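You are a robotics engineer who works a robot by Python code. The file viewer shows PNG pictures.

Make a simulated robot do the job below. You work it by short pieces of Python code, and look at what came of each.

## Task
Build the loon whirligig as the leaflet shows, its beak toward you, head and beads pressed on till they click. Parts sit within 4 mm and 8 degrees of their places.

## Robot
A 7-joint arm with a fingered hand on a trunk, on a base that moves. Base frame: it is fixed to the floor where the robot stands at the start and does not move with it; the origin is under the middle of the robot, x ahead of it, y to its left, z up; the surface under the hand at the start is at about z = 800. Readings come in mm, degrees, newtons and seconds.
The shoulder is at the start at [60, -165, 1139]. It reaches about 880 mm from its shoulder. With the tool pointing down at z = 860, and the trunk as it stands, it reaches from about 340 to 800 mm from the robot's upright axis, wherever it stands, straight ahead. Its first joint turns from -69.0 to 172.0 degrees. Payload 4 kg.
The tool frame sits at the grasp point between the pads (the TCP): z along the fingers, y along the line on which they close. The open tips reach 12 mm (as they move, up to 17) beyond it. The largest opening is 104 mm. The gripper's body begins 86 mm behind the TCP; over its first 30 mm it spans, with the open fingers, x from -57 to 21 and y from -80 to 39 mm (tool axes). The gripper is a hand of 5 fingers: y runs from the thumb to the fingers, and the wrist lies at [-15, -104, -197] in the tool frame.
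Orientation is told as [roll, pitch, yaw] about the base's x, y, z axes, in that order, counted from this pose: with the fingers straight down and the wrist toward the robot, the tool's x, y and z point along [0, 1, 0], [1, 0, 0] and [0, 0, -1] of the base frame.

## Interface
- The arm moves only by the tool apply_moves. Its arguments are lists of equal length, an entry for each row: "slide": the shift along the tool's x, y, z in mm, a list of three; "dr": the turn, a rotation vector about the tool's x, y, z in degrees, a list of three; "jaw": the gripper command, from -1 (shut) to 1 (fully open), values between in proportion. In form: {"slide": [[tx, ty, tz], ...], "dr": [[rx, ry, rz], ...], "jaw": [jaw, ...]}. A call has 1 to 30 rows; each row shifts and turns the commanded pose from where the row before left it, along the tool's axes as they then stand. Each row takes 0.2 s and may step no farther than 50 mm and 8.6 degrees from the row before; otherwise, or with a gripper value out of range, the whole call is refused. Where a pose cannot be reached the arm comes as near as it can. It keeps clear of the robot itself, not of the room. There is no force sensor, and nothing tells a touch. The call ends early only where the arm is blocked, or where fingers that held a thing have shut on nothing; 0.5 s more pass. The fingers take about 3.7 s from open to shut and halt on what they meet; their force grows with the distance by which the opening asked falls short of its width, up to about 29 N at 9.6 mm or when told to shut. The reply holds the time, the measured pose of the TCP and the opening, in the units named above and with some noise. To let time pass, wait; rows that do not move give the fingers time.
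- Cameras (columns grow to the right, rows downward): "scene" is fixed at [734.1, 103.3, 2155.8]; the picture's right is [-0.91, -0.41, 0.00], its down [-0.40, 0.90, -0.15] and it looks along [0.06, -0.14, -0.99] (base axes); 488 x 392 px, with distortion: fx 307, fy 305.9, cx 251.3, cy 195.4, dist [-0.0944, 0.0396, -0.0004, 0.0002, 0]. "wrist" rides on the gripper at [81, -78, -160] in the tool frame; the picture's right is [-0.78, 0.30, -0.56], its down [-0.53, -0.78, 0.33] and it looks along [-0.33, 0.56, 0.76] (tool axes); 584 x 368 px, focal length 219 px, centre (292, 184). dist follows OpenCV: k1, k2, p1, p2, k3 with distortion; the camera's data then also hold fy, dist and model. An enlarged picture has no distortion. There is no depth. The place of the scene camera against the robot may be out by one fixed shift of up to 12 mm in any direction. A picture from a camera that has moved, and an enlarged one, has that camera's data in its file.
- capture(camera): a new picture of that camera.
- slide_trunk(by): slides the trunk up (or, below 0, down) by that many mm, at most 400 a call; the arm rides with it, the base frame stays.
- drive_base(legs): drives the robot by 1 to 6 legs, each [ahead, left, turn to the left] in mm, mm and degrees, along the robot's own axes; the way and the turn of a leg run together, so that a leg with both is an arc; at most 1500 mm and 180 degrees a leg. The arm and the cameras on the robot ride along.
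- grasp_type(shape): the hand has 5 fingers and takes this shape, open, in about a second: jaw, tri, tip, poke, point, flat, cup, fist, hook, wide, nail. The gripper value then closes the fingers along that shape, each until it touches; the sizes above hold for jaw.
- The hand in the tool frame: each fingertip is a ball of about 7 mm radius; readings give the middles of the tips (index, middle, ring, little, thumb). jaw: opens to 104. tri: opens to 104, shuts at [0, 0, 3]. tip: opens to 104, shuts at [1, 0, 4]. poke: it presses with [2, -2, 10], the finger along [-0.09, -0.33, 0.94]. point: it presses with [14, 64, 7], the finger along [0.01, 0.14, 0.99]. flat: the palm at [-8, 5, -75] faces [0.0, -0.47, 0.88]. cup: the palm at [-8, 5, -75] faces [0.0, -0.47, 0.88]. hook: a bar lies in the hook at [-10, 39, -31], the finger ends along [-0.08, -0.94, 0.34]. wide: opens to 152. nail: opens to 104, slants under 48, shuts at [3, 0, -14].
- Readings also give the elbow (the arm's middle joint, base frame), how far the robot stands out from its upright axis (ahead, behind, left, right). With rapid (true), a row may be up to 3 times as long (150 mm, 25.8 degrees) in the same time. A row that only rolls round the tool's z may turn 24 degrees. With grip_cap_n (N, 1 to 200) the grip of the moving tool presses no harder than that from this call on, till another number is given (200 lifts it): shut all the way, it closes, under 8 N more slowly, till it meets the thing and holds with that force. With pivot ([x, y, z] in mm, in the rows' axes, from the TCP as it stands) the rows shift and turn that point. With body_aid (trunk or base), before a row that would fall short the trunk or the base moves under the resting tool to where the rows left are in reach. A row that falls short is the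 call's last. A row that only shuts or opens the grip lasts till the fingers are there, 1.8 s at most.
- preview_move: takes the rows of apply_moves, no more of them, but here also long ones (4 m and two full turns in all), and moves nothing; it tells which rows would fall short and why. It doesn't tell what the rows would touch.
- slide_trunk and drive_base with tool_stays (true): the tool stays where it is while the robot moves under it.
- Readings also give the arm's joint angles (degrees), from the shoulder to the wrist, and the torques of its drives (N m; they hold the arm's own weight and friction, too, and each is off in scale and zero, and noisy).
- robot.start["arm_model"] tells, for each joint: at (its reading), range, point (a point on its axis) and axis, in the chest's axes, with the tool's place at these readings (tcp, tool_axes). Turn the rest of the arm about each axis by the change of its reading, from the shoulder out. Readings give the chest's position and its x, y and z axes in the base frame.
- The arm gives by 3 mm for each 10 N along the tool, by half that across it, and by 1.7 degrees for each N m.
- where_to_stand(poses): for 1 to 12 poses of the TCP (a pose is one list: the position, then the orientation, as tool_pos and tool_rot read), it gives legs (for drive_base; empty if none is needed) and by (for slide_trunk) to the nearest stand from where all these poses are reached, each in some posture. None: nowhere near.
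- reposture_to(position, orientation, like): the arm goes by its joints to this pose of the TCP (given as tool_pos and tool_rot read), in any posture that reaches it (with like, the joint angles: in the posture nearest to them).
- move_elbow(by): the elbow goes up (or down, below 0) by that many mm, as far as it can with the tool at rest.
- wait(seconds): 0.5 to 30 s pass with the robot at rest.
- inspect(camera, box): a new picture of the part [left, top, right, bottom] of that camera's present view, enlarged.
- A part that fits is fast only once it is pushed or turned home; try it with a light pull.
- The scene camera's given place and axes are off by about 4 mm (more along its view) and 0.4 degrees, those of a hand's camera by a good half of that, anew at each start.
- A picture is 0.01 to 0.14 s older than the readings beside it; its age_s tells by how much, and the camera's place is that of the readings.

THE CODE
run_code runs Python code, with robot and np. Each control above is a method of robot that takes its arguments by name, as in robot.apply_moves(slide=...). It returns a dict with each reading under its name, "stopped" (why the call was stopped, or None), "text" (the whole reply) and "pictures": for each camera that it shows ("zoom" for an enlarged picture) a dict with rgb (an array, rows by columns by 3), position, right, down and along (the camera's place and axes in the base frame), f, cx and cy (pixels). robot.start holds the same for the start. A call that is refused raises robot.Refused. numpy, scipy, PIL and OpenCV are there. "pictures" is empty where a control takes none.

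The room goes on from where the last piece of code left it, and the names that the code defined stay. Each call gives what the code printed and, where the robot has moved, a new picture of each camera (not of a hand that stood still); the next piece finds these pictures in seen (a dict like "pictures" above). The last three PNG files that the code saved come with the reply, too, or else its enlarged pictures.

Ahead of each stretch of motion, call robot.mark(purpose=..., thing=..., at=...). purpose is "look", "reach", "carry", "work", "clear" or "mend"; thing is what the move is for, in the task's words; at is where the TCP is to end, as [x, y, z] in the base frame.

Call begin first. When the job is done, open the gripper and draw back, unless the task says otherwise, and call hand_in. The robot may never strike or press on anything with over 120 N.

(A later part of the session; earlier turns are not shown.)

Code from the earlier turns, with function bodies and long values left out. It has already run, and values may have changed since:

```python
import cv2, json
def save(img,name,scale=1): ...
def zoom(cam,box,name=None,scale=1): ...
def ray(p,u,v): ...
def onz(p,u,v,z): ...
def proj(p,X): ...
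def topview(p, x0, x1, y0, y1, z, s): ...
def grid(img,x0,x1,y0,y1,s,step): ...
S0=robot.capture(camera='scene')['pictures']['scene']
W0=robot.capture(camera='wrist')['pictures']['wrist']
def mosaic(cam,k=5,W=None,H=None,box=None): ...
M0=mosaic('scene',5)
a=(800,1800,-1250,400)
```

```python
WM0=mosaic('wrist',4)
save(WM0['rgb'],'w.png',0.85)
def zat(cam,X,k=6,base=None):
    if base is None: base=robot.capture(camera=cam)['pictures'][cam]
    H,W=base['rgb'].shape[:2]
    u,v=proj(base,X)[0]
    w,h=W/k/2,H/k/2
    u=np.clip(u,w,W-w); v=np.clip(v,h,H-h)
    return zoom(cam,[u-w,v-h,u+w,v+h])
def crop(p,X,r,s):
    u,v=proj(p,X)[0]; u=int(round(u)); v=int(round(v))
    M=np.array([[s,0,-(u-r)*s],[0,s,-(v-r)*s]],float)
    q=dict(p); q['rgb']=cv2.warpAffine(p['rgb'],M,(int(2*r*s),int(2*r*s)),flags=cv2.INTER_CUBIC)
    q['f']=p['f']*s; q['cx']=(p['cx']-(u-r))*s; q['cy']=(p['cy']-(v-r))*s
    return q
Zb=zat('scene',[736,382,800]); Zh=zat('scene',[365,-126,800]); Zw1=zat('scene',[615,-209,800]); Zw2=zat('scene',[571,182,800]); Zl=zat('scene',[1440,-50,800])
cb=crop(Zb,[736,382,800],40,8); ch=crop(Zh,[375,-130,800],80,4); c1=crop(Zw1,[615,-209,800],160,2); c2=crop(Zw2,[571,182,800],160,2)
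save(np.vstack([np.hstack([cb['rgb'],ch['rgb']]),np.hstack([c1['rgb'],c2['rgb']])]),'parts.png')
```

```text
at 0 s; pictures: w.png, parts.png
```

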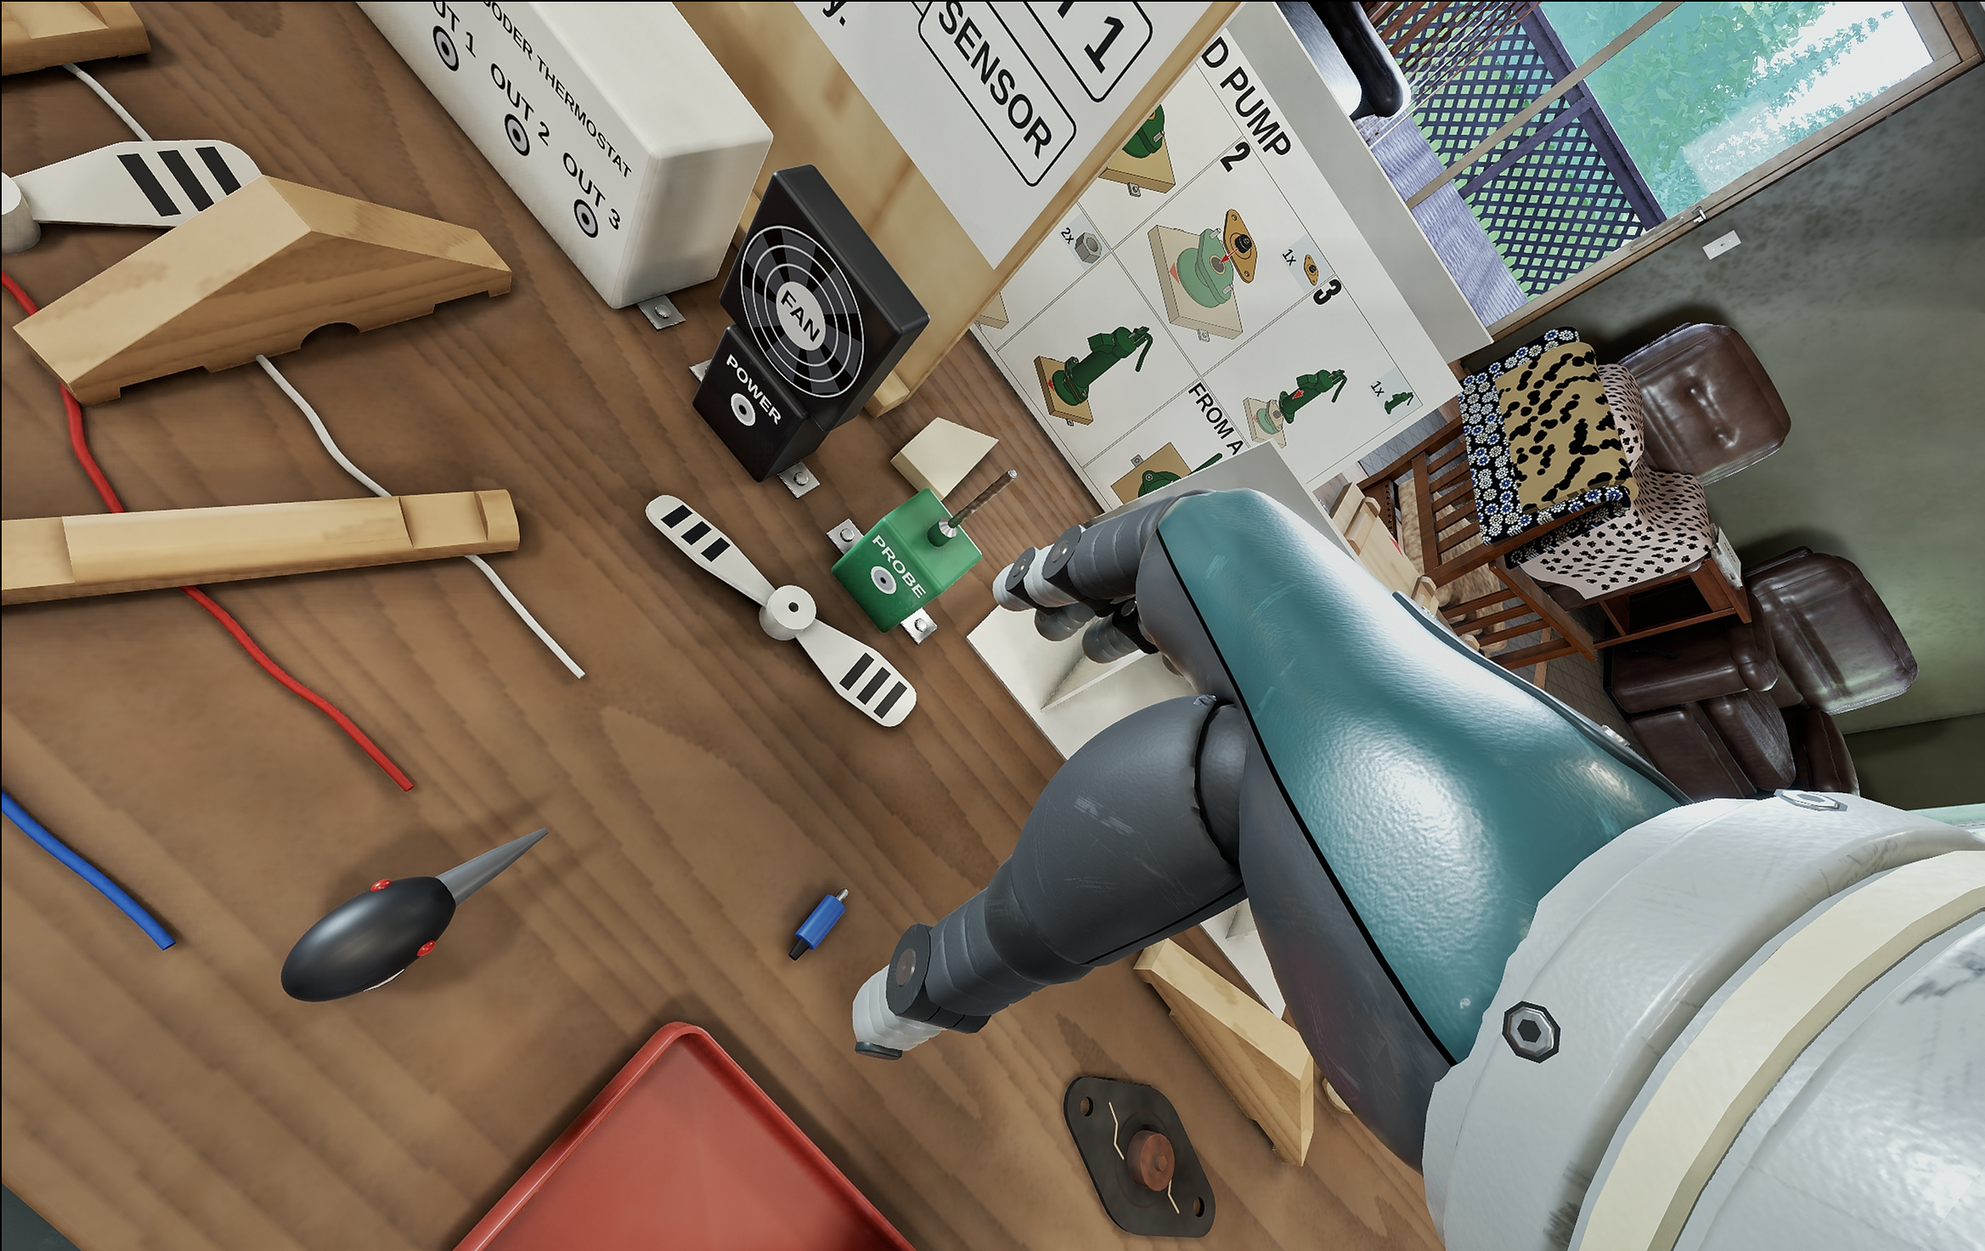

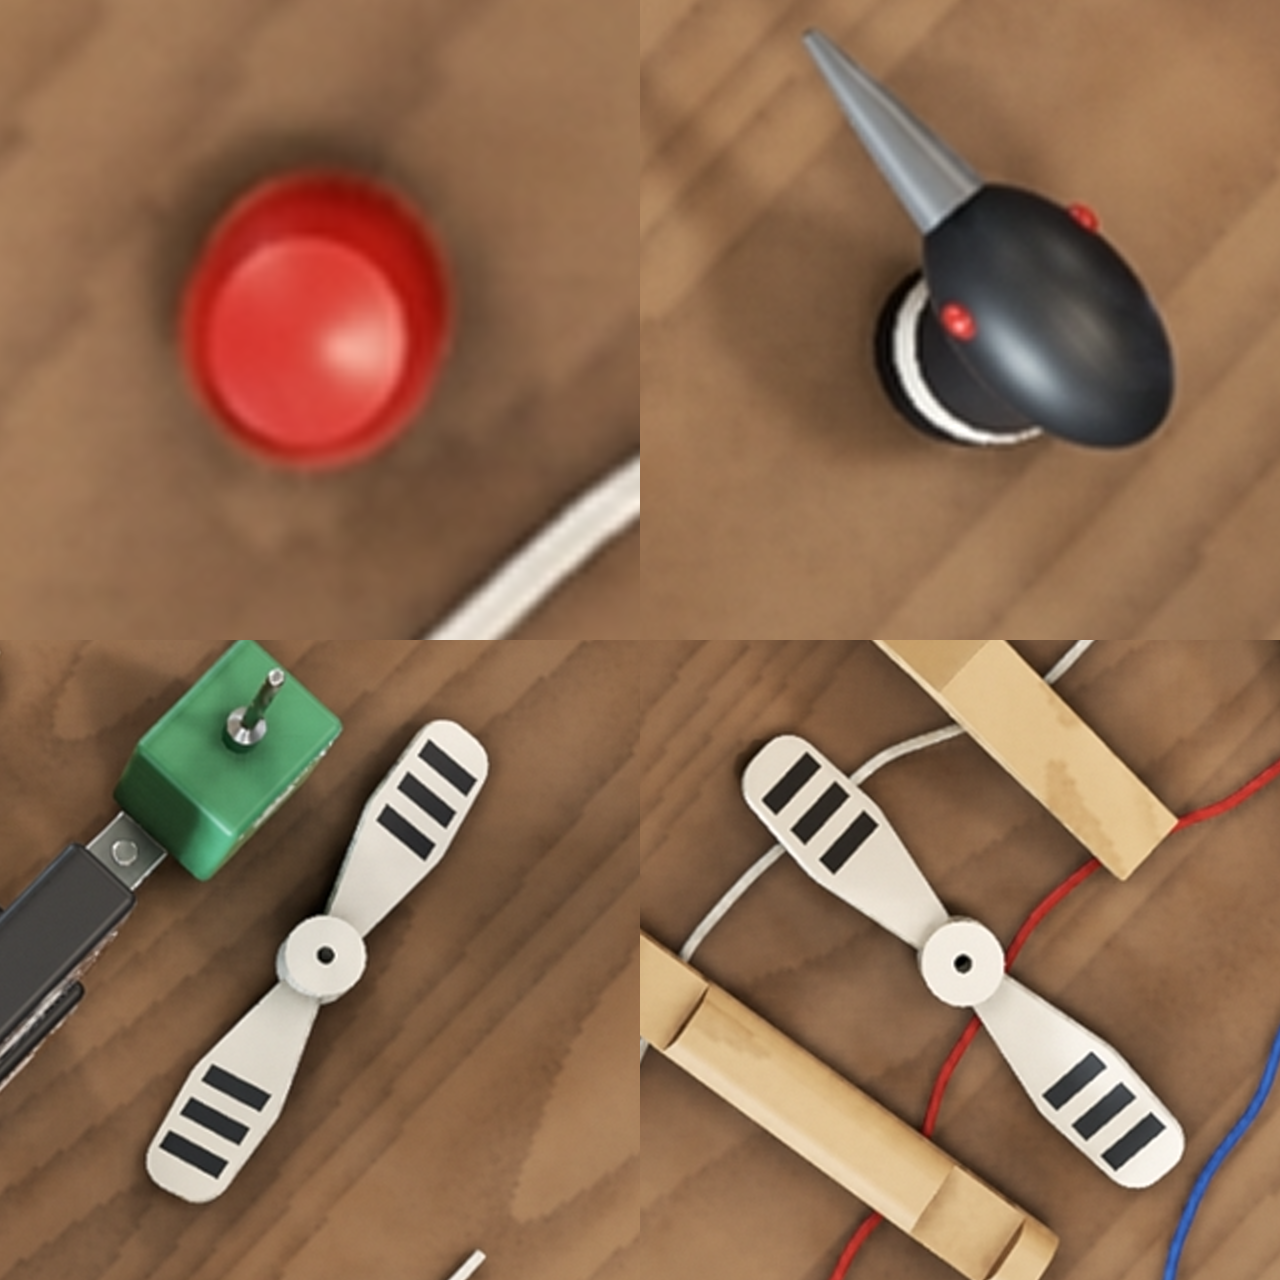

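```python
a=(-2000,4600,-4200,2400)
s=0.2
def drawtable(img,a,s):
    x0,x1,y0,y1=a
    pts=np.array([[ (y1-y)*s,(x1-x)*s] for x,y in TC],np.int32)
    cv2.polylines(img,[pts],True,(255,0,0),2); return img
# table corners
def tv(a,s,c,r): return np.array([a[1]-r/s,a[3]-c/s])
A=tv((-100,1000,-1250,100),1.1,1060,1114); B=tv((-100,1000,-1250,100),1.1,1425,115); C=tv((200,1400,-300,1050),1.1,370,920); D=tv((800,1800,-1250,400),1,0,86); E=tv((800,1800,-1250,400),1,1445,612)
F=tv((200,1400,-300,1050),1.1,205,135)
print(A,B,C,D,E,F)
for p,q in((A,C),(E,D),(A,B)): print(np.degrees(np.arctan2(*(q-p)[::-1])))
ev=(C-A)/np.linalg.norm(C-A); eu=np.array([ev[1],-ev[0]])
print(eu,ev,(D-A)@eu,(E-A)@eu,(F-A)@ev)
L=(F-A)@ev; Wd=(D-A)@eu
TC=[A,A+eu*Wd,A+eu*Wd+ev*L,A+ev*L]; print(TC)
save(drawtable(grid(topview(M0,*a,0,s),*a,s,500),a,s),'f1.png')
save(drawtable(grid(topview(WM0,*a,0,s),*a,s,500),a,s),'f2.png')
```

```text
[ -12.7 -863.6] [  895.5 -1195.5] [563.6 713.6] [1714.  400.] [ 1188. -1045.] [1277.3  863.6]
69.9267933487043
69.99779382454456
-20.07055282003509
[ 0.9 -0.3] [0.3 0.9] 1188.1310628509952 1190.0366404257352 2065.1037494663665
[array([ -12.7, -863.6]), array([ 1103.2, -1271.4]), array([1812. ,  668.2]), array([ 696.1, 1076. ])]
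at 0 s; pictures: f1.png, f2.png
```

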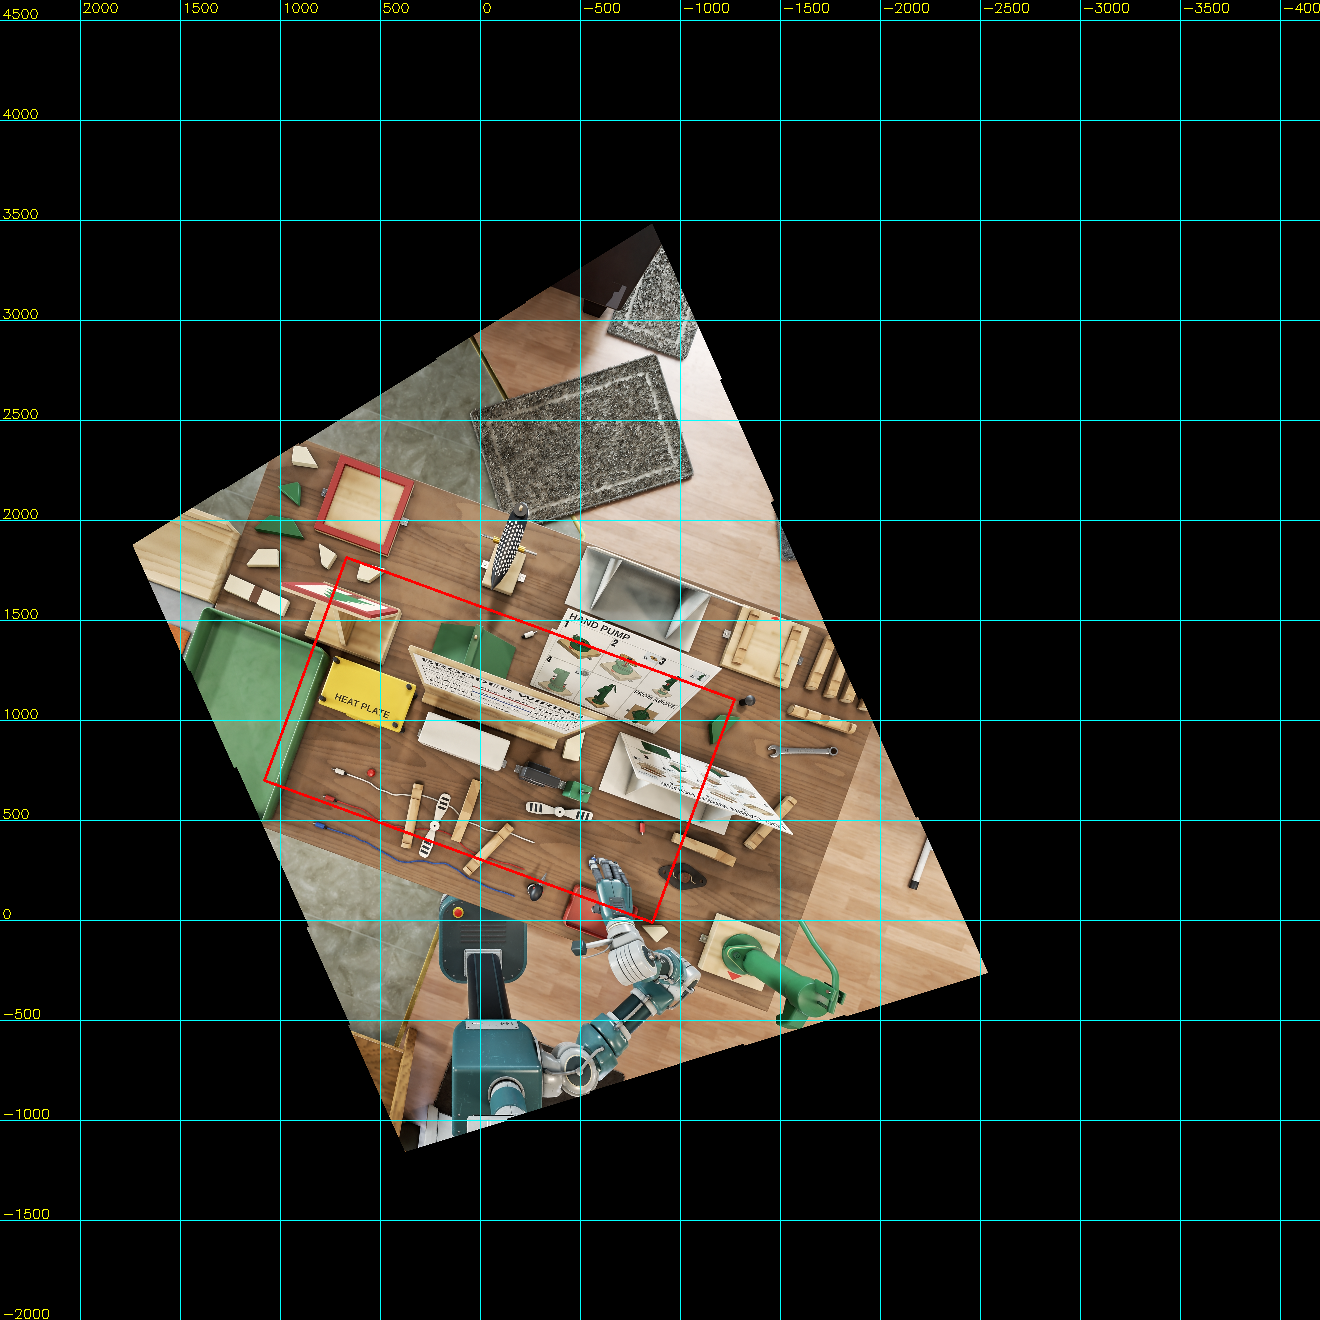

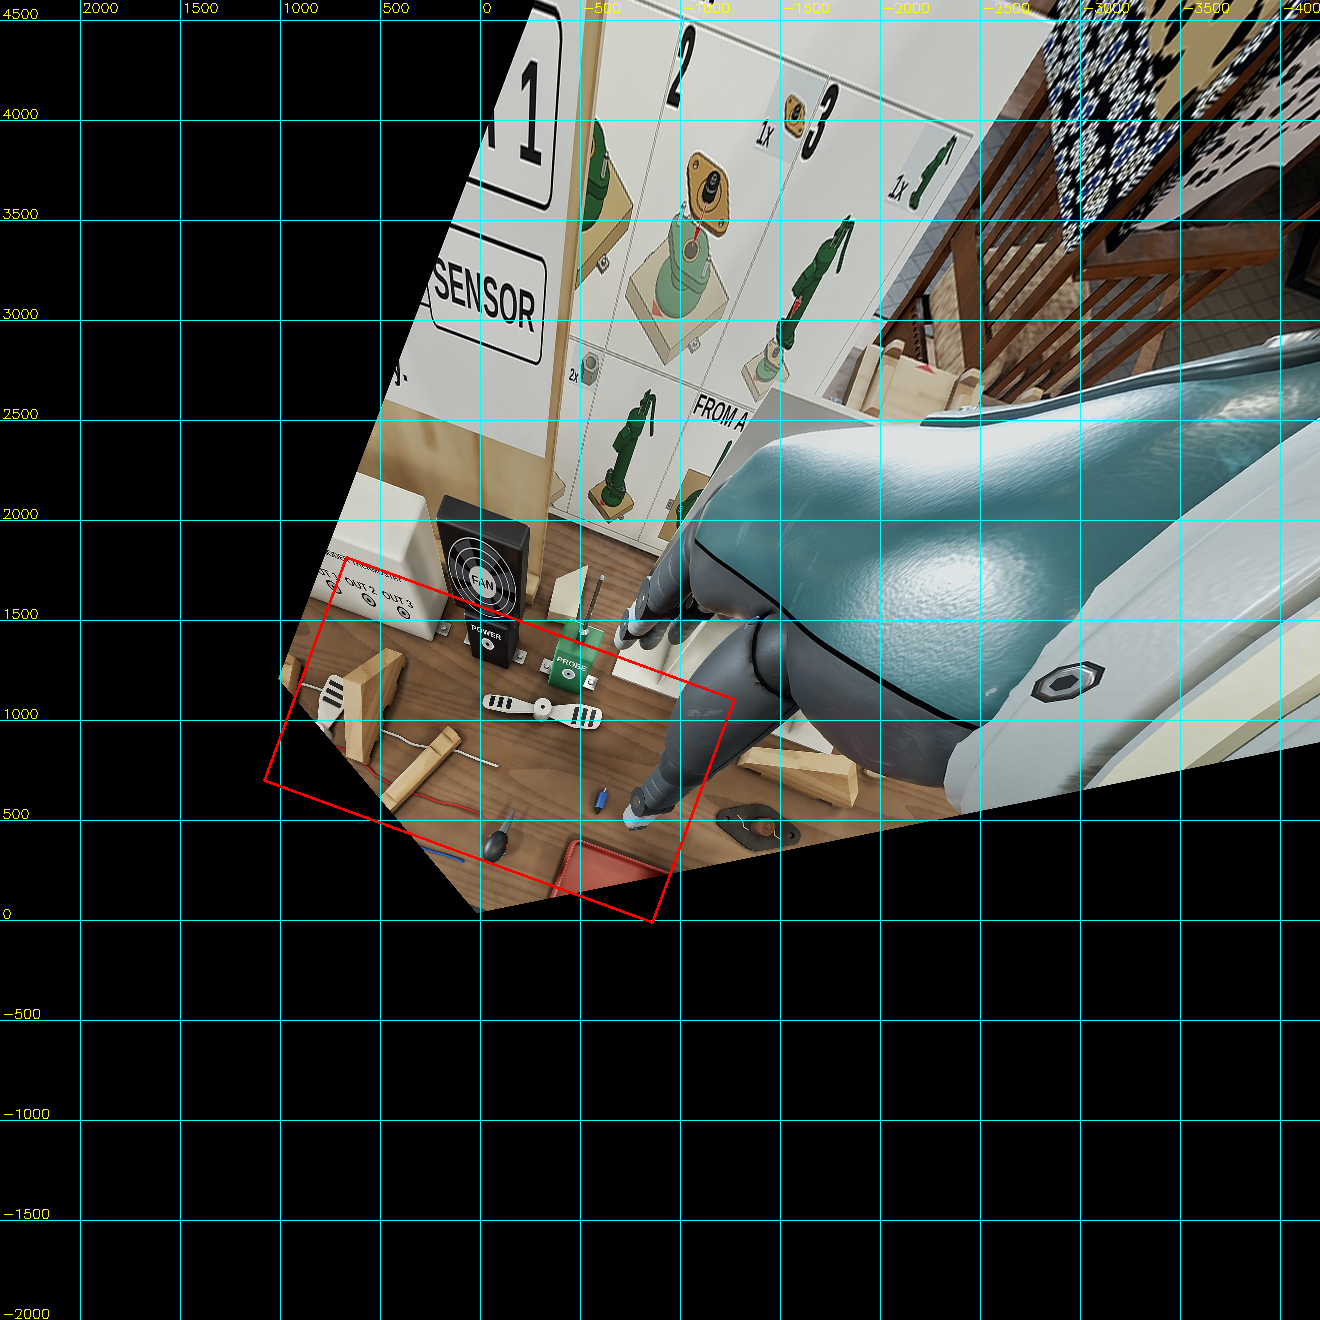

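```python
I=M0['rgb']
save(I[1300:2200,1650:2700],'a.png',1.4)
save(I[50:900,1650:2700],'b.png',1.3)
save(I[1400:2200,50:900],'c.png',1.2)
```

```text
at 0 s; pictures: a.png, b.png, c.png
```

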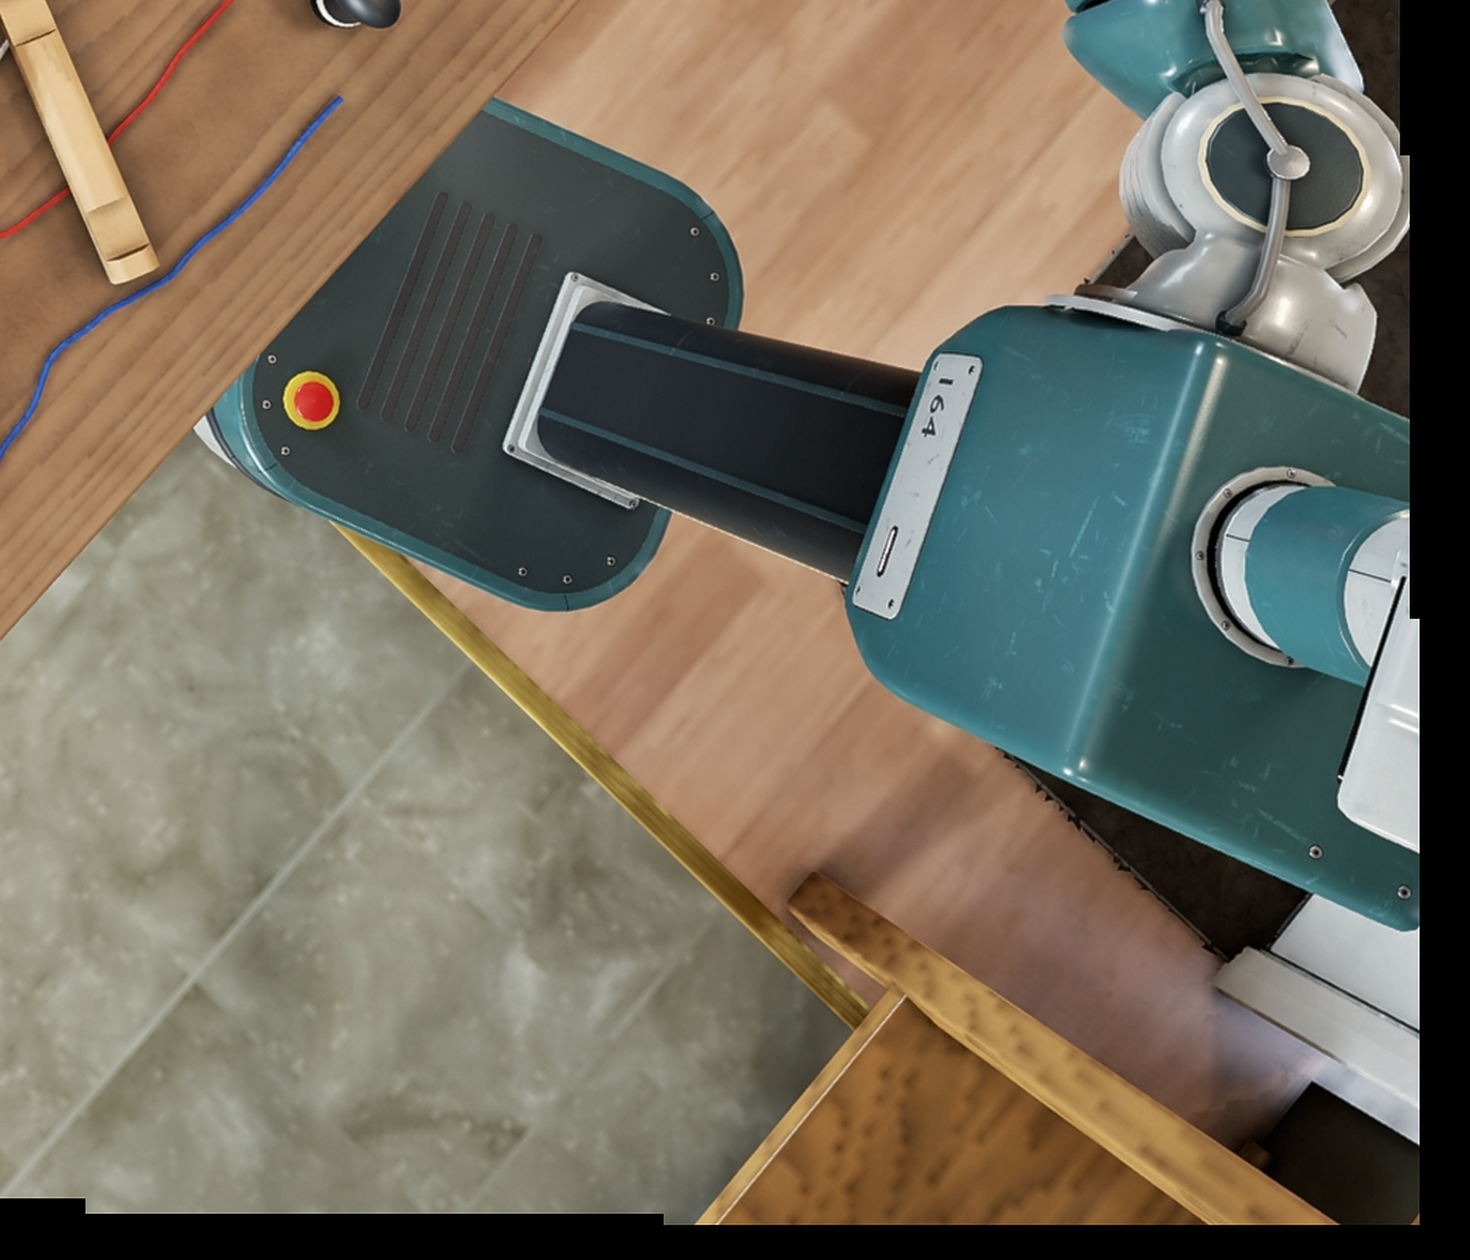

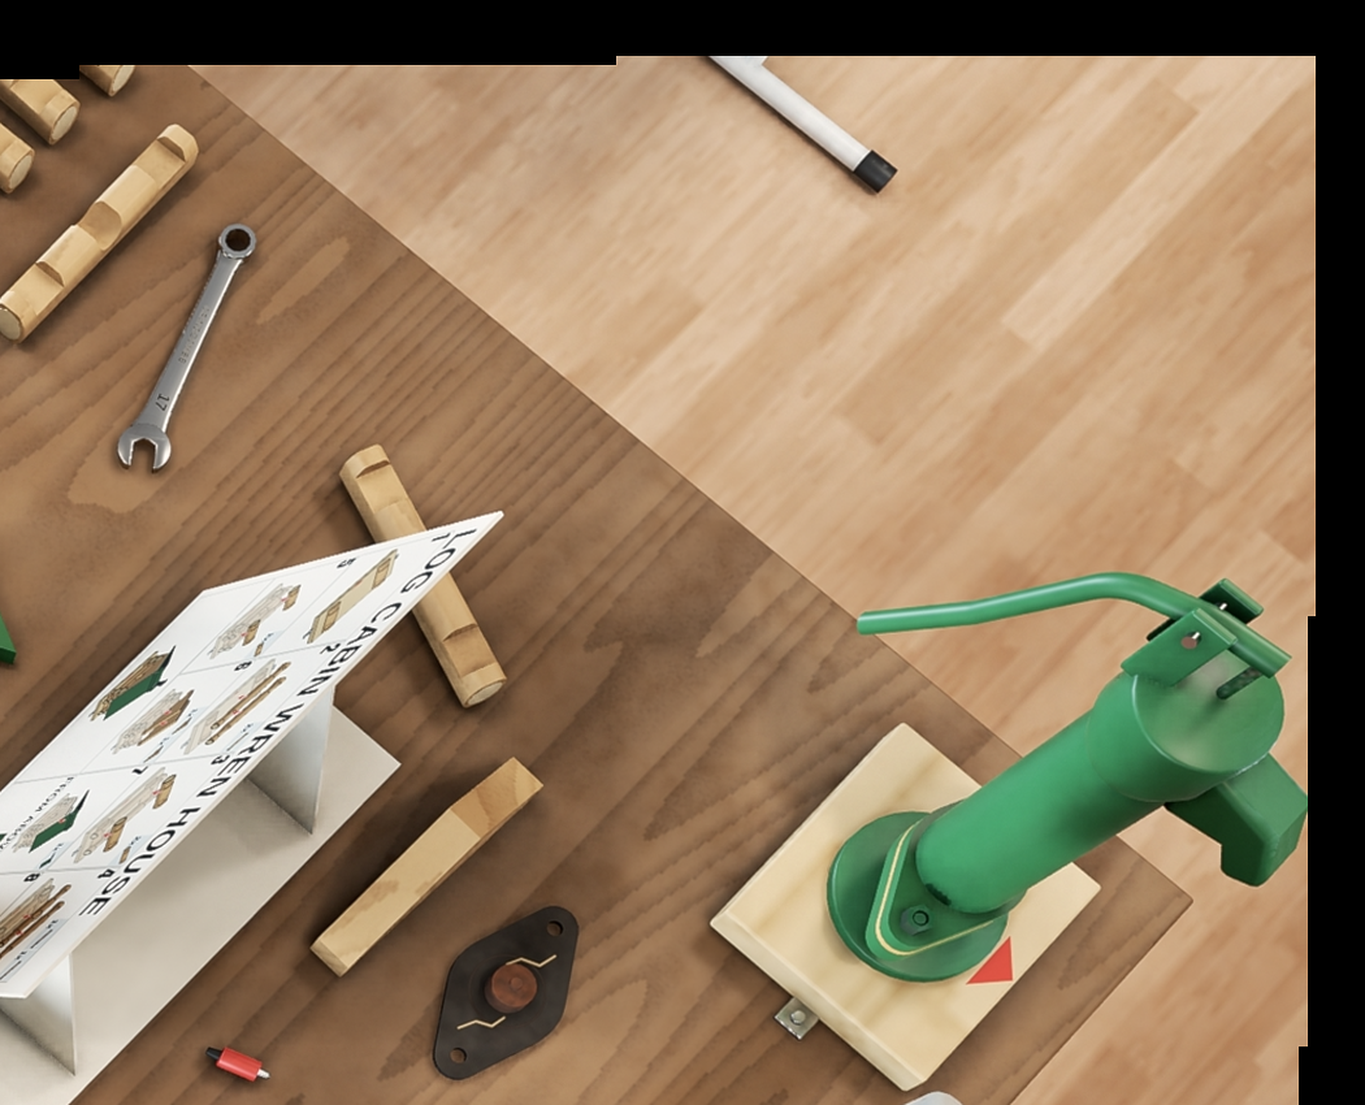

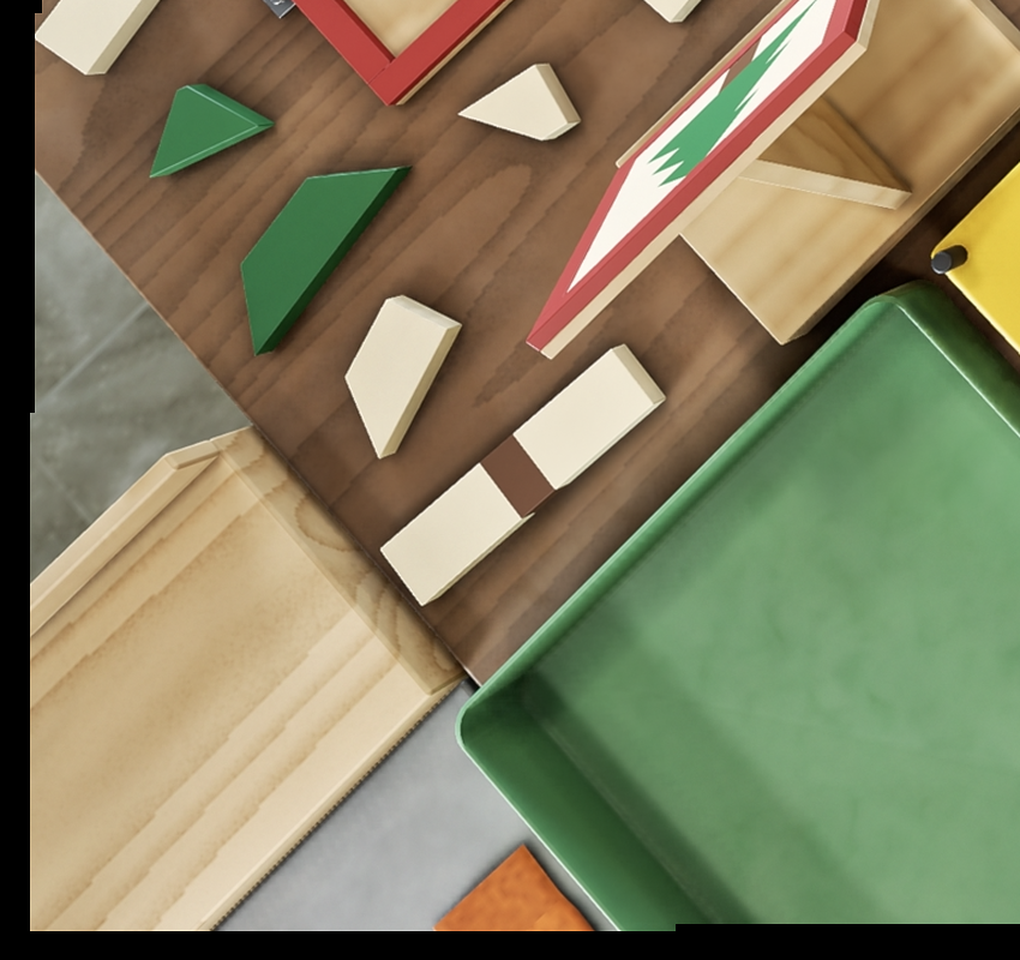

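```python
from scipy.spatial.transform import Rotation as Rot
from scipy.optimize import least_squares
np.set_printoptions(precision=3,suppress=True,linewidth=160)
for i in range(4):
    r=robot.capture(camera='wrist'); p=r['pictures']['wrist']
    print(p['position'],p['along'],p['right'],{k:v for k,v in r.items() if k not in('pictures',)})
R0=np.array([[0,1,0],[1,0,0],[0,0,-1.]]).T
def rpy2R(r): return Rot.from_euler('xyz',r,degrees=True).as_matrix()@R0
def R2rpy(R): return Rot.from_matrix(R@R0.T).as_euler('xyz',degrees=True)
def rv(v): return Rot.from_rotvec(np.radians(v)).as_matrix()
def Rz(a): return rv([0,0,a])
def ang(R): return np.degrees(Rot.from_matrix(R).as_rotvec())
print(robot.preview_move(slide=[[100,-80,150]],dr=[[0,0,-63]],jaw=[0.3]))
print(robot.preview_move(slide=[[100,-80,150]],dr=[[0,0,117]],jaw=[0.3]))
print(robot.where_to_stand(poses=[[1470,-70,1080,0,0,70]]))
```

```text
[ 378.7 -151.4 1250.2] [ 0.556 -0.338 -0.759] [ 0.294 -0.774  0.561] {'stopped': None, 'text': 'taken', 'taken': ''}
[ 378.7 -151.4 1250.2] [ 0.556 -0.338 -0.759] [ 0.294 -0.774  0.561] {'stopped': None, 'text': 'taken', 'taken': ''}
[ 378.7 -151.4 1250.2] [ 0.556 -0.338 -0.759] [ 0.294 -0.774  0.561] {'stopped': None, 'text': 'taken', 'taken': ''}
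[ 378.7 -151.4 1250.2] [ 0.556 -0.338 -0.759] [ 0.294 -0.774  0.561] {'stopped': None, 'text': 'taken', 'taken': ''}
{'stopped': None, 'text': 'every row is in reach\nfingertips at the last pose, as now bent (base frame): [[400.0, -80.0, 935.0], [415.0, -87.0, 934.0], [430.0, -94.0, 938.0], [443.0, -103.0, 957.0], [352.0, -187.0, 936.0]]', 'every row is in reach': '', 'fingertips at the last pose, as now bent (base frame)': [[400.0, -80.0, 935.0], [415.0, -87.0, 934.0], [430.0, -94.0, 938.0], [443.0, -103.0, 957.0], [352.0, -187.0, 936.0]], 'pictures': {}}
{'stopped': None, 'text': 'would fall short: row 1 (row 1: joint 3, 7 at its end (1 is at the shoulder); short by 17.0 mm and 10.0 degrees; another posture of the arm reaches the last pose; with body_aid the robot looks for a place from which the rows are in reach)\nfingertips at the last pose, as now bent (base frame): [[358.0, -189.0, 935.0], [342.0, -182.0, 934.0], [327.0, -174.0, 938.0], [314.0, -165.0, 957.0], [405.0, -82.0, 936.0]]', 'would fall short': 'row 1 (row 1: joint 3, 7 at its end (1 is at the shoulder); short by 17.0 mm and 10.0 degrees; another posture of the arm reaches the last pose; with body_aid the robot looks for a place from which the rows are in reach)', 'fingertips at the last pose, as now bent (base frame)': [[358.0, -189.0, 935.0], [342.0, -182.0, 934.0], [327.0, -174.0, 938.0], [314.0, -165.0, 957.0], [405.0, -82.0, 936.0]], 'pictures': {}}
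{'stopped': None, 'text': 'legs: None\nby: None', 'legs': None, 'by': None, 'pictures': {}}
at 0 s; pictures: scene, wrist
```

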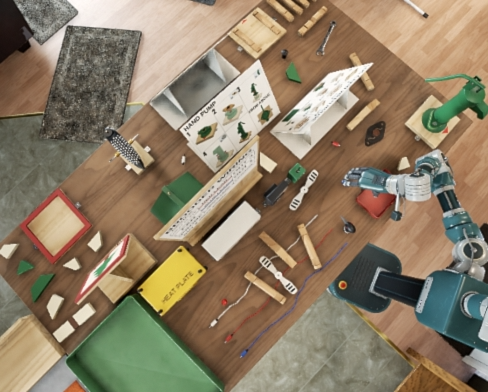

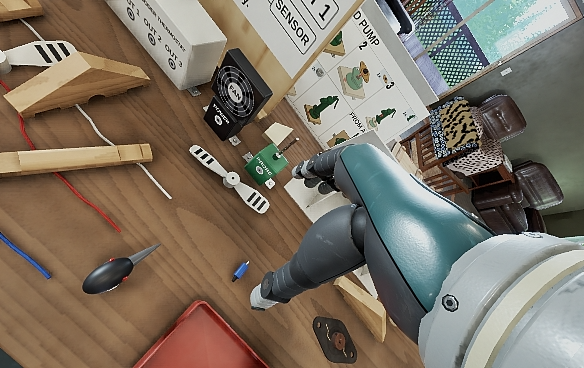

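```python
AM=robot.start['arm_model']
Q0=np.array(AM['at']); PT=np.array(AM['point']); AX=np.array(AM['axis']); AX/=np.linalg.norm(AX,axis=1)[:,None]; RG=np.array(AM['range'])
TCP0=np.array(AM['tcp']); RT0=Rot.from_matrix(np.array(AM['tool_axes']).T).as_matrix()
KK=[np.array([[0,-a[2],a[1]],[a[2],0,-a[0]],[-a[1],a[0],0]]) for a in AX]; KK2=[k@k for k in KK]
def fk(q):
    R=np.eye(3); t=np.zeros(3); P=[];Ax=[]
    for i in range(7):
        P.append(R@PT[i]+t); Ax.append(R@AX[i])
        th=np.radians(q[i]-Q0[i]); Ri=np.eye(3)+np.sin(th)*KK[i]+(1-np.cos(th))*KK2[i]
        t=t+R@(PT[i]-Ri@PT[i]); R=R@Ri
    return R@TCP0+t,R@RT0,np.array(P),np.array(Ax)
def logR(R):
    c=np.clip((np.trace(R)-1)/2,-1,1); th=np.arccos(c)
    w=np.array([R[2,1]-R[1,2],R[0,2]-R[2,0],R[1,0]-R[0,1]])
    if th<1e-6: return w/2
    if th>3.1: return Rot.from_matrix(R).as_rotvec()
    return w*th/(2*np.sin(th))
def ik(p,R,q,n=60,center=0.0):
    q=np.array(q,float)
    for it in range(n):
        pp,RR,P,Ax=fk(q)
        e=np.r_[p-pp,300*logR(R@RR.T)]
        if np.linalg.norm(e)<0.3 and (center==0 or it>n*0.6): break
        J=np.vstack([np.cross(Ax,pp-P).T,300*Ax.T])
        free=np.ones(7)
        for k in range(2):
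            Jf=J*free
            Ji=Jf.T@np.linalg.inv(Jf@Jf.T+100*np.eye(6))
            dq=np.degrees(Ji@e)
            if center and it<n*0.6:
                g=np.exp(-(q-RG[:,0])/12)-np.exp(-(RG[:,1]-q)/12)
                dq+=center*(np.eye(7)-Ji@Jf)@(g*free)
            hit=((q<=RG[:,0])&(dq<0))|((q>=RG[:,1])&(dq>0))
            if not hit.any(): break
            free[hit]=0
        m=np.abs(dq).max()
        if m>20: dq*=20/m
        q=np.clip(q+dq,RG[:,0],RG[:,1])
    pp,RR,P,Ax=fk(q)
    return q,np.linalg.norm(np.r_[p-pp,300*logR(R@RR.T)])
def margin(q): return np.minimum(q-RG[:,0],RG[:,1]-q).min()
def chest(base,zc):
    Rb=Rz(base[2]); return np.array([base[0],base[1],0])+Rb@np.array([-19,0,zc]),Rb@rv([0,0.95,0])
rng=np.random.default_rng(0)
def allik(p,R,base,zc,N=12):
    c,Rc=chest(base,zc); out=[]
    for i in range(N):
        q,e=ik(Rc.T@(np.array(p)-c),Rc.T@R,Q0 if i==0 else rng.uniform(RG[:,0]*0.7,RG[:,1]*0.7),n=70,center=20)
        if e<1 and not any(np.abs(q-o).max()<30 for o in out): out.append(q)
    return sorted(out,key=lambda q:-margin(q))
def tri(obs):
    Aa=np.zeros((3,3)); b=np.zeros(3); rs=[ray(*o) for o in obs]
    for o,d in rs:
        Pm=np.eye(3)-np.outer(d,d); Aa+=Pm; b+=Pm@o
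    X=np.linalg.solve(Aa,b)
    return X,np.array([np.linalg.norm(np.cross(X-o,d)) for o,d in rs])
np.set_printoptions(precision=1,suppress=True,linewidth=160)
k=1/0.85
print('beak',tri([(WM0,547*k,829*k),(ch,807-640,33)]))
print('eyeL',tri([(WM0,381*k,887*k),(ch,959-640,321)]))
print('eyeR',tri([(WM0,425*k,947*k),(ch,1082-640,219)]))
print('hub1',tri([(WM0,793*k,606*k),(c1,326,955-640)]))
print('probe top',tri([(WM0,1012*k,474*k),(c1,276,677-640)]))
print('screw',tri([(WM0,846*k,533*k),(c1,125,851-640)]))
print('white end',tri([(WM0,581*k,675*k),(c1,482,1253-640)]))
def uv2w(u,v,z=None):
    p=A+eu*u+ev*v
    return p if z is None else np.r_[p,z]
def w2uv(p):
    p=np.array(p,float); d=p[:2]-A
    return np.r_[d@eu,d@ev,p[2:]]
for yaw in (63,-117):
  for zc in (1141,1300):
    print('pick',yaw,zc,[(q,round(margin(q))) for q in allik([375,-115,850],rpy2R([0,0,yaw]),(0,0,0),zc)])
for yaw in (70,-110):
  for zc in (1300,1410):
   for b in [(1500,1100,160),(1600,1100,160),(1550,850,160),(1550,900,130),(1480,800,110)]:
    print('place',yaw,zc,b,[(q,round(margin(q))) for q in allik(uv2w(1060,1245,1100),rpy2R([0,0,yaw]),(*uv2w(b[0],b[1]),b[2]),zc)][:2])
```

```text
beak (array([ 434.6, -157.7,  856.4]), array([0.1, 0.1]))
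eyeL (array([ 391.1, -119.1,  861.3]), array([0.2, 0.2]))
eyeR (array([ 378. , -145. ,  863.2]), array([0.3, 0.3]))
hub1 (array([ 615.2, -206.1,  822.4]), array([0.3, 0.3]))
probe top (array([ 680. , -254. ,  967.4]), array([0.5, 0.5]))
screw (array([ 698.6, -215.2,  805.1]), array([0.9, 0.9]))
white end (array([ 517.6, -129.1,  808.2]), array([0.5, 0.5]))
pick 63 1141 [(array([ 24.9,  61.6, -32.9, 133.3,  71.9, -66.1,  -9.4]), 11), (array([-49.1, 125.6,  22.7, 133.3,  71.1, -14.4,  16. ]), 11), (array([-44.4, 134.8,  14.2, 133.3,  42.6,  -5.5,  48.6]), 11), (array([ -44.9,  133.2,   15.3,  133.3, -127.8,    6.7, -141.7]), 11), (array([  10.6,   35.6,   -7.6,  133.3, -116.7,   93. ,  159.4]), 11), (array([ 123.2,   62. , -146.4,  133.3, -104.6,   23.1, -172. ]), 0)]
pick 63 1300 [(array([ -5.9,  22.3,  -5.9, 117.2,  48.7, -79.6, -46.2]), 27), (array([ 12.4,  54.7, -42.5, 117.2,  59.1, -49. , -22.1]), 27), (array([  71.3,   61.5, -115.1,  117.3,   49.8,  -21.6,   10.6]), 27), (array([  -4.6,   29.7,  -11.6,  117.3, -128.2,   73.5,  139. ]), 27)]
pick -117 1141 [(array([ 107.4,   24.1, -124.1,  114.7,  -74.3,   94. ,   19.4]), 21), (array([ 104.5,   25.8, -120.7,  114.7,  103.8,  -97.2, -159.7]), 12)]
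pick -117 1300 [(array([  80.7,   22.8, -121.2,  100.4,  -95.6,   92.6,   19.4]), 22)]
place 70 1300 (1500, 1100, 160) [(array([ 123.5,   27.7, -126.6,  115.8,  -80.8,   96.9,  -13.9]), 18), (array([ 126.1,   25.8, -130. ,  115.7,  101. ,  -93.7,  165.5]), 7)]
place 70 1300 (1600, 1100, 160) [(array([ 117.7,   22.6, -126. ,   93.6,   95.6,  -97.4,  150.9]), 18)]
place 70 1300 (1550, 850, 160) [(array([-41.8, 127.7,  26.8, 105.1,  81.3, -85.1, 131.1]), 19), (array([ 117.4,   64.4, -121.9,  105.1, -111.2,  101.7,  -53.3]), 13)]
place 70 1300 (1550, 900, 130) [(array([ 111.6,   14.7, -117.6,   86.2,  -98.6,   92.2,  -52.2]), 23), (array([ 111.5,   14.7, -117.5,   86.1,   81.3,  -92.3,  127.8]), 23)]
place 70 1300 (1480, 800, 110) [(array([ 105.7,    8. , -108.9,   81.2,   71.8,  -89.7,  113.4]), 25), (array([  51.1,  -17.6,  -24.5,   81.2,  -29.7, -115. ,   53. ]), 0)]
place 70 1410 (1500, 1100, 160) [(array([ 105. ,   27.7, -125.5,  112.6,  -95.2,   95.3,   -7.5]), 20), (array([ 100.9,   30. , -120.4,  112.5,   81.9,  -99.8,  171.9]), 0)]
place 70 1410 (1600, 1100, 160) [(array([ 101.4,   23.1, -122.6,   90.6,  -96.6,   95. ,  -24. ]), 20), (array([ 100.3,   23.7, -121. ,   90.6,   82.3,  -96.2,  155.8]), 16)]
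place 70 1410 (1550, 850, 160) [(array([  88.4,   64.9, -104.2,  102. , -123.7,   97.3,  -49.5]), 18), (array([ 33.8,  -7.1,  29.1, 102. , -54.2, -99.3,  41. ]), 16)]
place 70 1410 (1550, 900, 130) [(array([  95.6,   14.8, -114.3,   83. , -112.3,   91.1,  -48.3]), 24), (array([  94.2,   15.4, -112.2,   83. ,   66.1,  -92.5,  131.1]), 23)]
place 70 1410 (1480, 800, 110) [(array([  95. ,    5.9, -113.8,   78. , -116.3,   83.5,  -61.2]), 29), (array([ 83.3,   9.1, -96.6,  78. ,  48.7, -94.1, 111.7]), 21)]
place -110 1300 (1500, 1100, 160) [(array([ 57.9,  59.2, -46.7, 111.7, 104.6, -81.2, -43.6]), 32), (array([ 99.7,  65.4, -99.1, 111.7, 120.7, -61.6, -52.1]), 32)]
place -110 1300 (1600, 1100, 160) [(array([ 93.3,  52.3, -91.7,  88.2, -57.6,  68.9, 119.7]), 46), (array([ 70.6,  48.2, -57.6,  88.1, 105.1, -83.4, -53.7]), 32)]
place -110 1300 (1550, 850, 160) [(array([ 103.5,   71.5, -105.9,   72.3,  -47.9,   87.1,   88. ]), 28), (array([ 93.8,  71.9, -92.2,  72.2, 127.7, -89.6, -89.9]), 25)]
place -110 1300 (1550, 900, 130) [(array([ 88.2,  24. , -81.3,  55.5, 120.1, -92.6, -86.8]), 22), (array([111.4, -21.9, 136.7,  55.6,  74.6, 100.1,  38.8]), 1)]
place -110 1300 (1480, 800, 110) [(array([ 93.4,  -2.7, -97.3,  20.7, -48.8, 104.7,  67.4]), 10), (array([  91.9,   -2.7,  -89. ,   20.6,  123.1, -106. , -111.7]), 9)]
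place -110 1410 (1500, 1100, 160) [(array([ 40.4,  55.6, -42.9, 108.5,  93.9, -75.4, -52. ]), 35), (array([ 64.6,  63.1, -75. , 108.6, -74.9,  60.5, 125.3]), 35)]
place -110 1410 (1600, 1100, 160) [(array([ 55.3,  44.8, -51.8,  85. ,  96.1, -78.8, -61.2]), 36), (array([ 50.3,  41.5, -42.7,  85.1, -89.4,  84. , 119.1]), 31)]
place -110 1410 (1550, 850, 160) [(array([  88.6,   69. , -105.3,   68.9,  -46.1,   76.6,   78.5]), 38), (array([ 51. ,  65.4, -47.7,  68.8, 110.7, -89.8, -93.1]), 25)]
place -110 1410 (1550, 900, 130) [(array([  88.5,   21.4, -106.3,   51.4,  -43.3,   78. ,   79.8]), 37), (array([ 75.1,  21.4, -74.2,  51.3, 108.9, -89.2, -93. ]), 26)]
place -110 1410 (1480, 800, 110) []
at 0 s; pictures: none, as the robot has not moved
```

```python
from scipy.spatial.transform import Slerp
from scipy.ndimage import gaussian_filter1d
ST=dict(robot.start); JAW=1.0; LOG=[]
def upd(r,show=True):
    global ST
    if 'tool_pos' in r: ST={k:v for k,v in r.items() if k!='pictures'}; LOG.append(ST)
    if show: print({k:r.get(k) for k in ('stopped','time_s','tool_pos','tool_rot','grip_width','joint angles','elbow','robot x, y, heading','chest position')})
    extra=[k for k in r if k not in robot.start]
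    if extra: print('EXTRA',{k:r[k] for k in extra})
    return r
def cur(): return np.array(ST['tool_pos'],float),rpy2R(ST['tool_rot'])
def w2j(w): return float(np.clip(w/104*2-1,-1,1))
def plan(wps,vmax=35,wmax=7,blend=25,start=None,nmin=2):
    p0,Rs=start or cur()
    Ps=[p0]+[np.array(w[0],float) for w in wps]; Rl=[Rs]
    for w in wps: Rl.append(w[1] if w[1] is not None else Rl[-1])
    d=[max(np.linalg.norm(Ps[i+1]-Ps[i])/vmax,np.linalg.norm(ang(Rl[i].T@Rl[i+1]))/wmax,1e-3) for i in range(len(wps))]
    T=np.r_[0,np.cumsum(d)]; N=600; tt=np.linspace(0,T[-1],N)
    P=np.stack([np.interp(tt,T,np.array(Ps)[:,k]) for k in range(3)],-1)
    Qq=Slerp(T,Rot.from_matrix(np.array(Rl)))(np.clip(tt,0,T[-1])).as_quat()
    for i in range(1,N):
        if Qq[i]@Qq[i-1]<0: Qq[i]*=-1
    X=np.hstack([P,Qq])
    if len(wps)>1 and blend>0:
        sg=min(blend/vmax/T[-1]*N,N/6)
        Xe=np.vstack([2*X[0]-X[:0:-1],X,2*X[-1]-X[-2::-1]])
        X=gaussian_filter1d(Xe,sg,axis=0)[N-1:2*N-1]
    n=max(nmin,int(np.ceil(T[-1]))+2)
    w=np.minimum(np.minimum((np.arange(n)+1)/3,(n-np.arange(n))/3),1); s=np.cumsum(w)/w.sum()
    out=[]
    for si in s:
        x=np.array([np.interp(si*(N-1),np.arange(N),X[:,k]) for k in range(7)])
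        out.append((x[:3],Rot.from_quat(x[3:]).as_matrix()))
    return [(p0,Rs)]+out
def rows(path,jaw=None,jspan=(0,1)):
    sl=[];dr=[];jw=[]; n=len(path)-1
    for i in range(n):
        (p,R),(p2,R2)=path[i],path[i+1]
        sl.append([float(x) for x in R.T@(p2-p)]); dr.append([float(x) for x in ang(R.T@R2)])
        f=np.clip(((i+1)/n-jspan[0])/max(jspan[1]-jspan[0],1e-6),0,1)
        jw.append(float(JAW if jaw is None else JAW+(jaw-JAW)*f))
    return dict(slide=sl,dr=dr,jaw=jw)
def prev(path):
    rw=rows(path); print(len(rw['jaw']),'rows:',robot.preview_move(**rw)['text'].split('\n')[0])
def run(path,jaw=None,jspan=(0,0.8),check=True,**kw):
    global JAW
    rw=rows(path,jaw,jspan)
    if check:
        t=robot.preview_move(**rw)['text']
        if not t.startswith('every row'): print('NOT RUN',t); raise RuntimeError('preview')
    r=robot.apply_moves(**rw,**kw); JAW=rw['jaw'][-1]
    return upd(r)
def grip(j,n=1,**kw):
    global JAW
    r=robot.apply_moves(slide=[[0,0,0]]*n,dr=[[0,0,0]]*n,jaw=[float(j)]*n,**kw); JAW=float(j); upd(r); print(r['fingertips']); return r
def mark(purpose,thing,at): robot.mark(purpose=purpose,thing=thing,at=[float(round(x,1)) for x in at])
mark('reach','loon head',[369,-124,830])
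r=upd(robot.grasp_type(shape='tri')); print(r['fingertips'])
path=plan([([369,-124,915],rpy2R([0,0,63]))])
r=run(path,jaw=w2j(66)); print(r['text'])
```

```text
{'stopped': None, 'time_s': 0.9, 'tool_pos': [455.5, -233.6, 1089.4], 'tool_rot': [-0.5, -0.1, 0.0], 'grip_width': 101.9, 'joint angles': [60.9, 55.4, -24.1, 122.6, 65.0, -110.4, 42.6], 'elbow': [244.3, -442.6, 1056.4], 'robot x, y, heading': [-1.0, -1.3, -0.1], 'chest position': [-19.3, -0.5, 1141.3]}
[[8.6, 58.8, 2.6], [-9.8, 58.6, 3.2], [-25.1, -8.2, -51.2], [-36.5, -9.0, -54.9], [0.2, -58.7, 2.2]]
{'stopped': None, 'time_s': 4.5, 'tool_pos': [371.8, -123.6, 915.2], 'tool_rot': [0.2, 0.3, 63.1], 'grip_width': 66.3, 'joint angles': [31.5, 61.1, -29.7, 132.1, 80.7, -74.1, -8.1], 'elbow': [165.2, -458.4, 1001.0], 'robot x, y, heading': [-1.0, -1.3, -0.1], 'chest position': [-19.5, 0.8, 1142.4]}
EXTRA {"joints allow a turn about the tool's z of": [20.0, -200.0]}
time_s: 4.5
tool_pos: [371.8, -123.6, 915.2]
tool_rot: [0.2, 0.3, 63.1]
grip_width: 66.3
shape: tri
fingertips: [[9.3, 40.0, 3.9], [-8.8, 40.1, 4.2], [-25.1, -6.6, -56.1], [-36.5, -7.6, -62.4], [0.1, -40.2, 2.7]]
joint angles: [31.5, 61.1, -29.7, 132.1, 80.7, -74.1, -8.1]
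joint torques: [14.88, 4.96, 7.13, 3.64, 0.2, 0.57, 0.05]
elbow: [165.2, -458.4, 1001.0]
joints allow a turn about the tool's z of: [20.0, -200.0]
trunk travel left (down, up): [-634.0, 276.0]
robot x, y, heading: [-1.0, -1.3, -0.1]
stands out: [438.0, 244.0, 240.0, 537.0]
chest position: [-19.5, 0.8, 1142.4]
chest axes: [[0.9999, 0.0004, 0.017], [-0.0004, 1.0, 0.0], [-0.017, 0.0, 0.9999]]
at 4 s; pictures: scene, wrist
```

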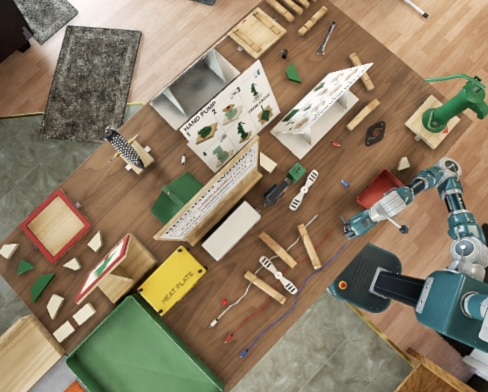

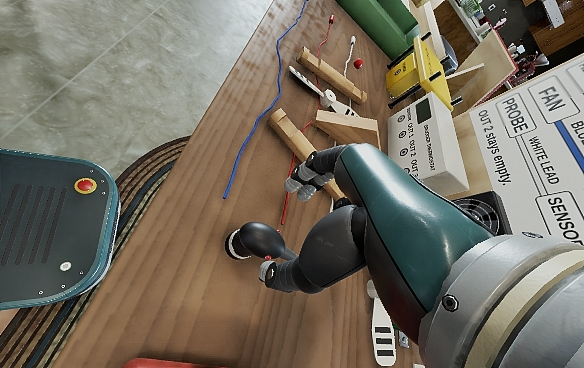

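```python
WM1=mosaic('wrist',4); ST1=dict(ST)
save(WM1['rgb'],'w.png',0.85)
H1=crop(zat('wrist',[372,-124,845],5),[372,-124,845],190,3); save(H1['rgb'],'h.png')
M1=mosaic('scene',5)
a=(-100,700,-800,200); save(topview(M1,*a,800,1.2),'t1.png')
p,R=cur(); print(R.T@(WM1['position']-p),R.T@WM1['along']*1000,R.T@WM1['right']*1000)
R=rpy2R(robot.start['tool_rot']); print(R.T@(WM0['position']-robot.start['tool_pos']),R.T@WM0['along']*1000,R.T@WM0['right']*1000)
```

```text
[  81.1  -78.1 -159.8] [-337.3  555.   760.4] [-774.1  296.2 -559.5]
[  80.5  -77.9 -159.9] [-335.4  555.3  761. ] [-777.3  293.1 -556.6]
at 4 s; pictures: w.png, h.png, t1.png
```

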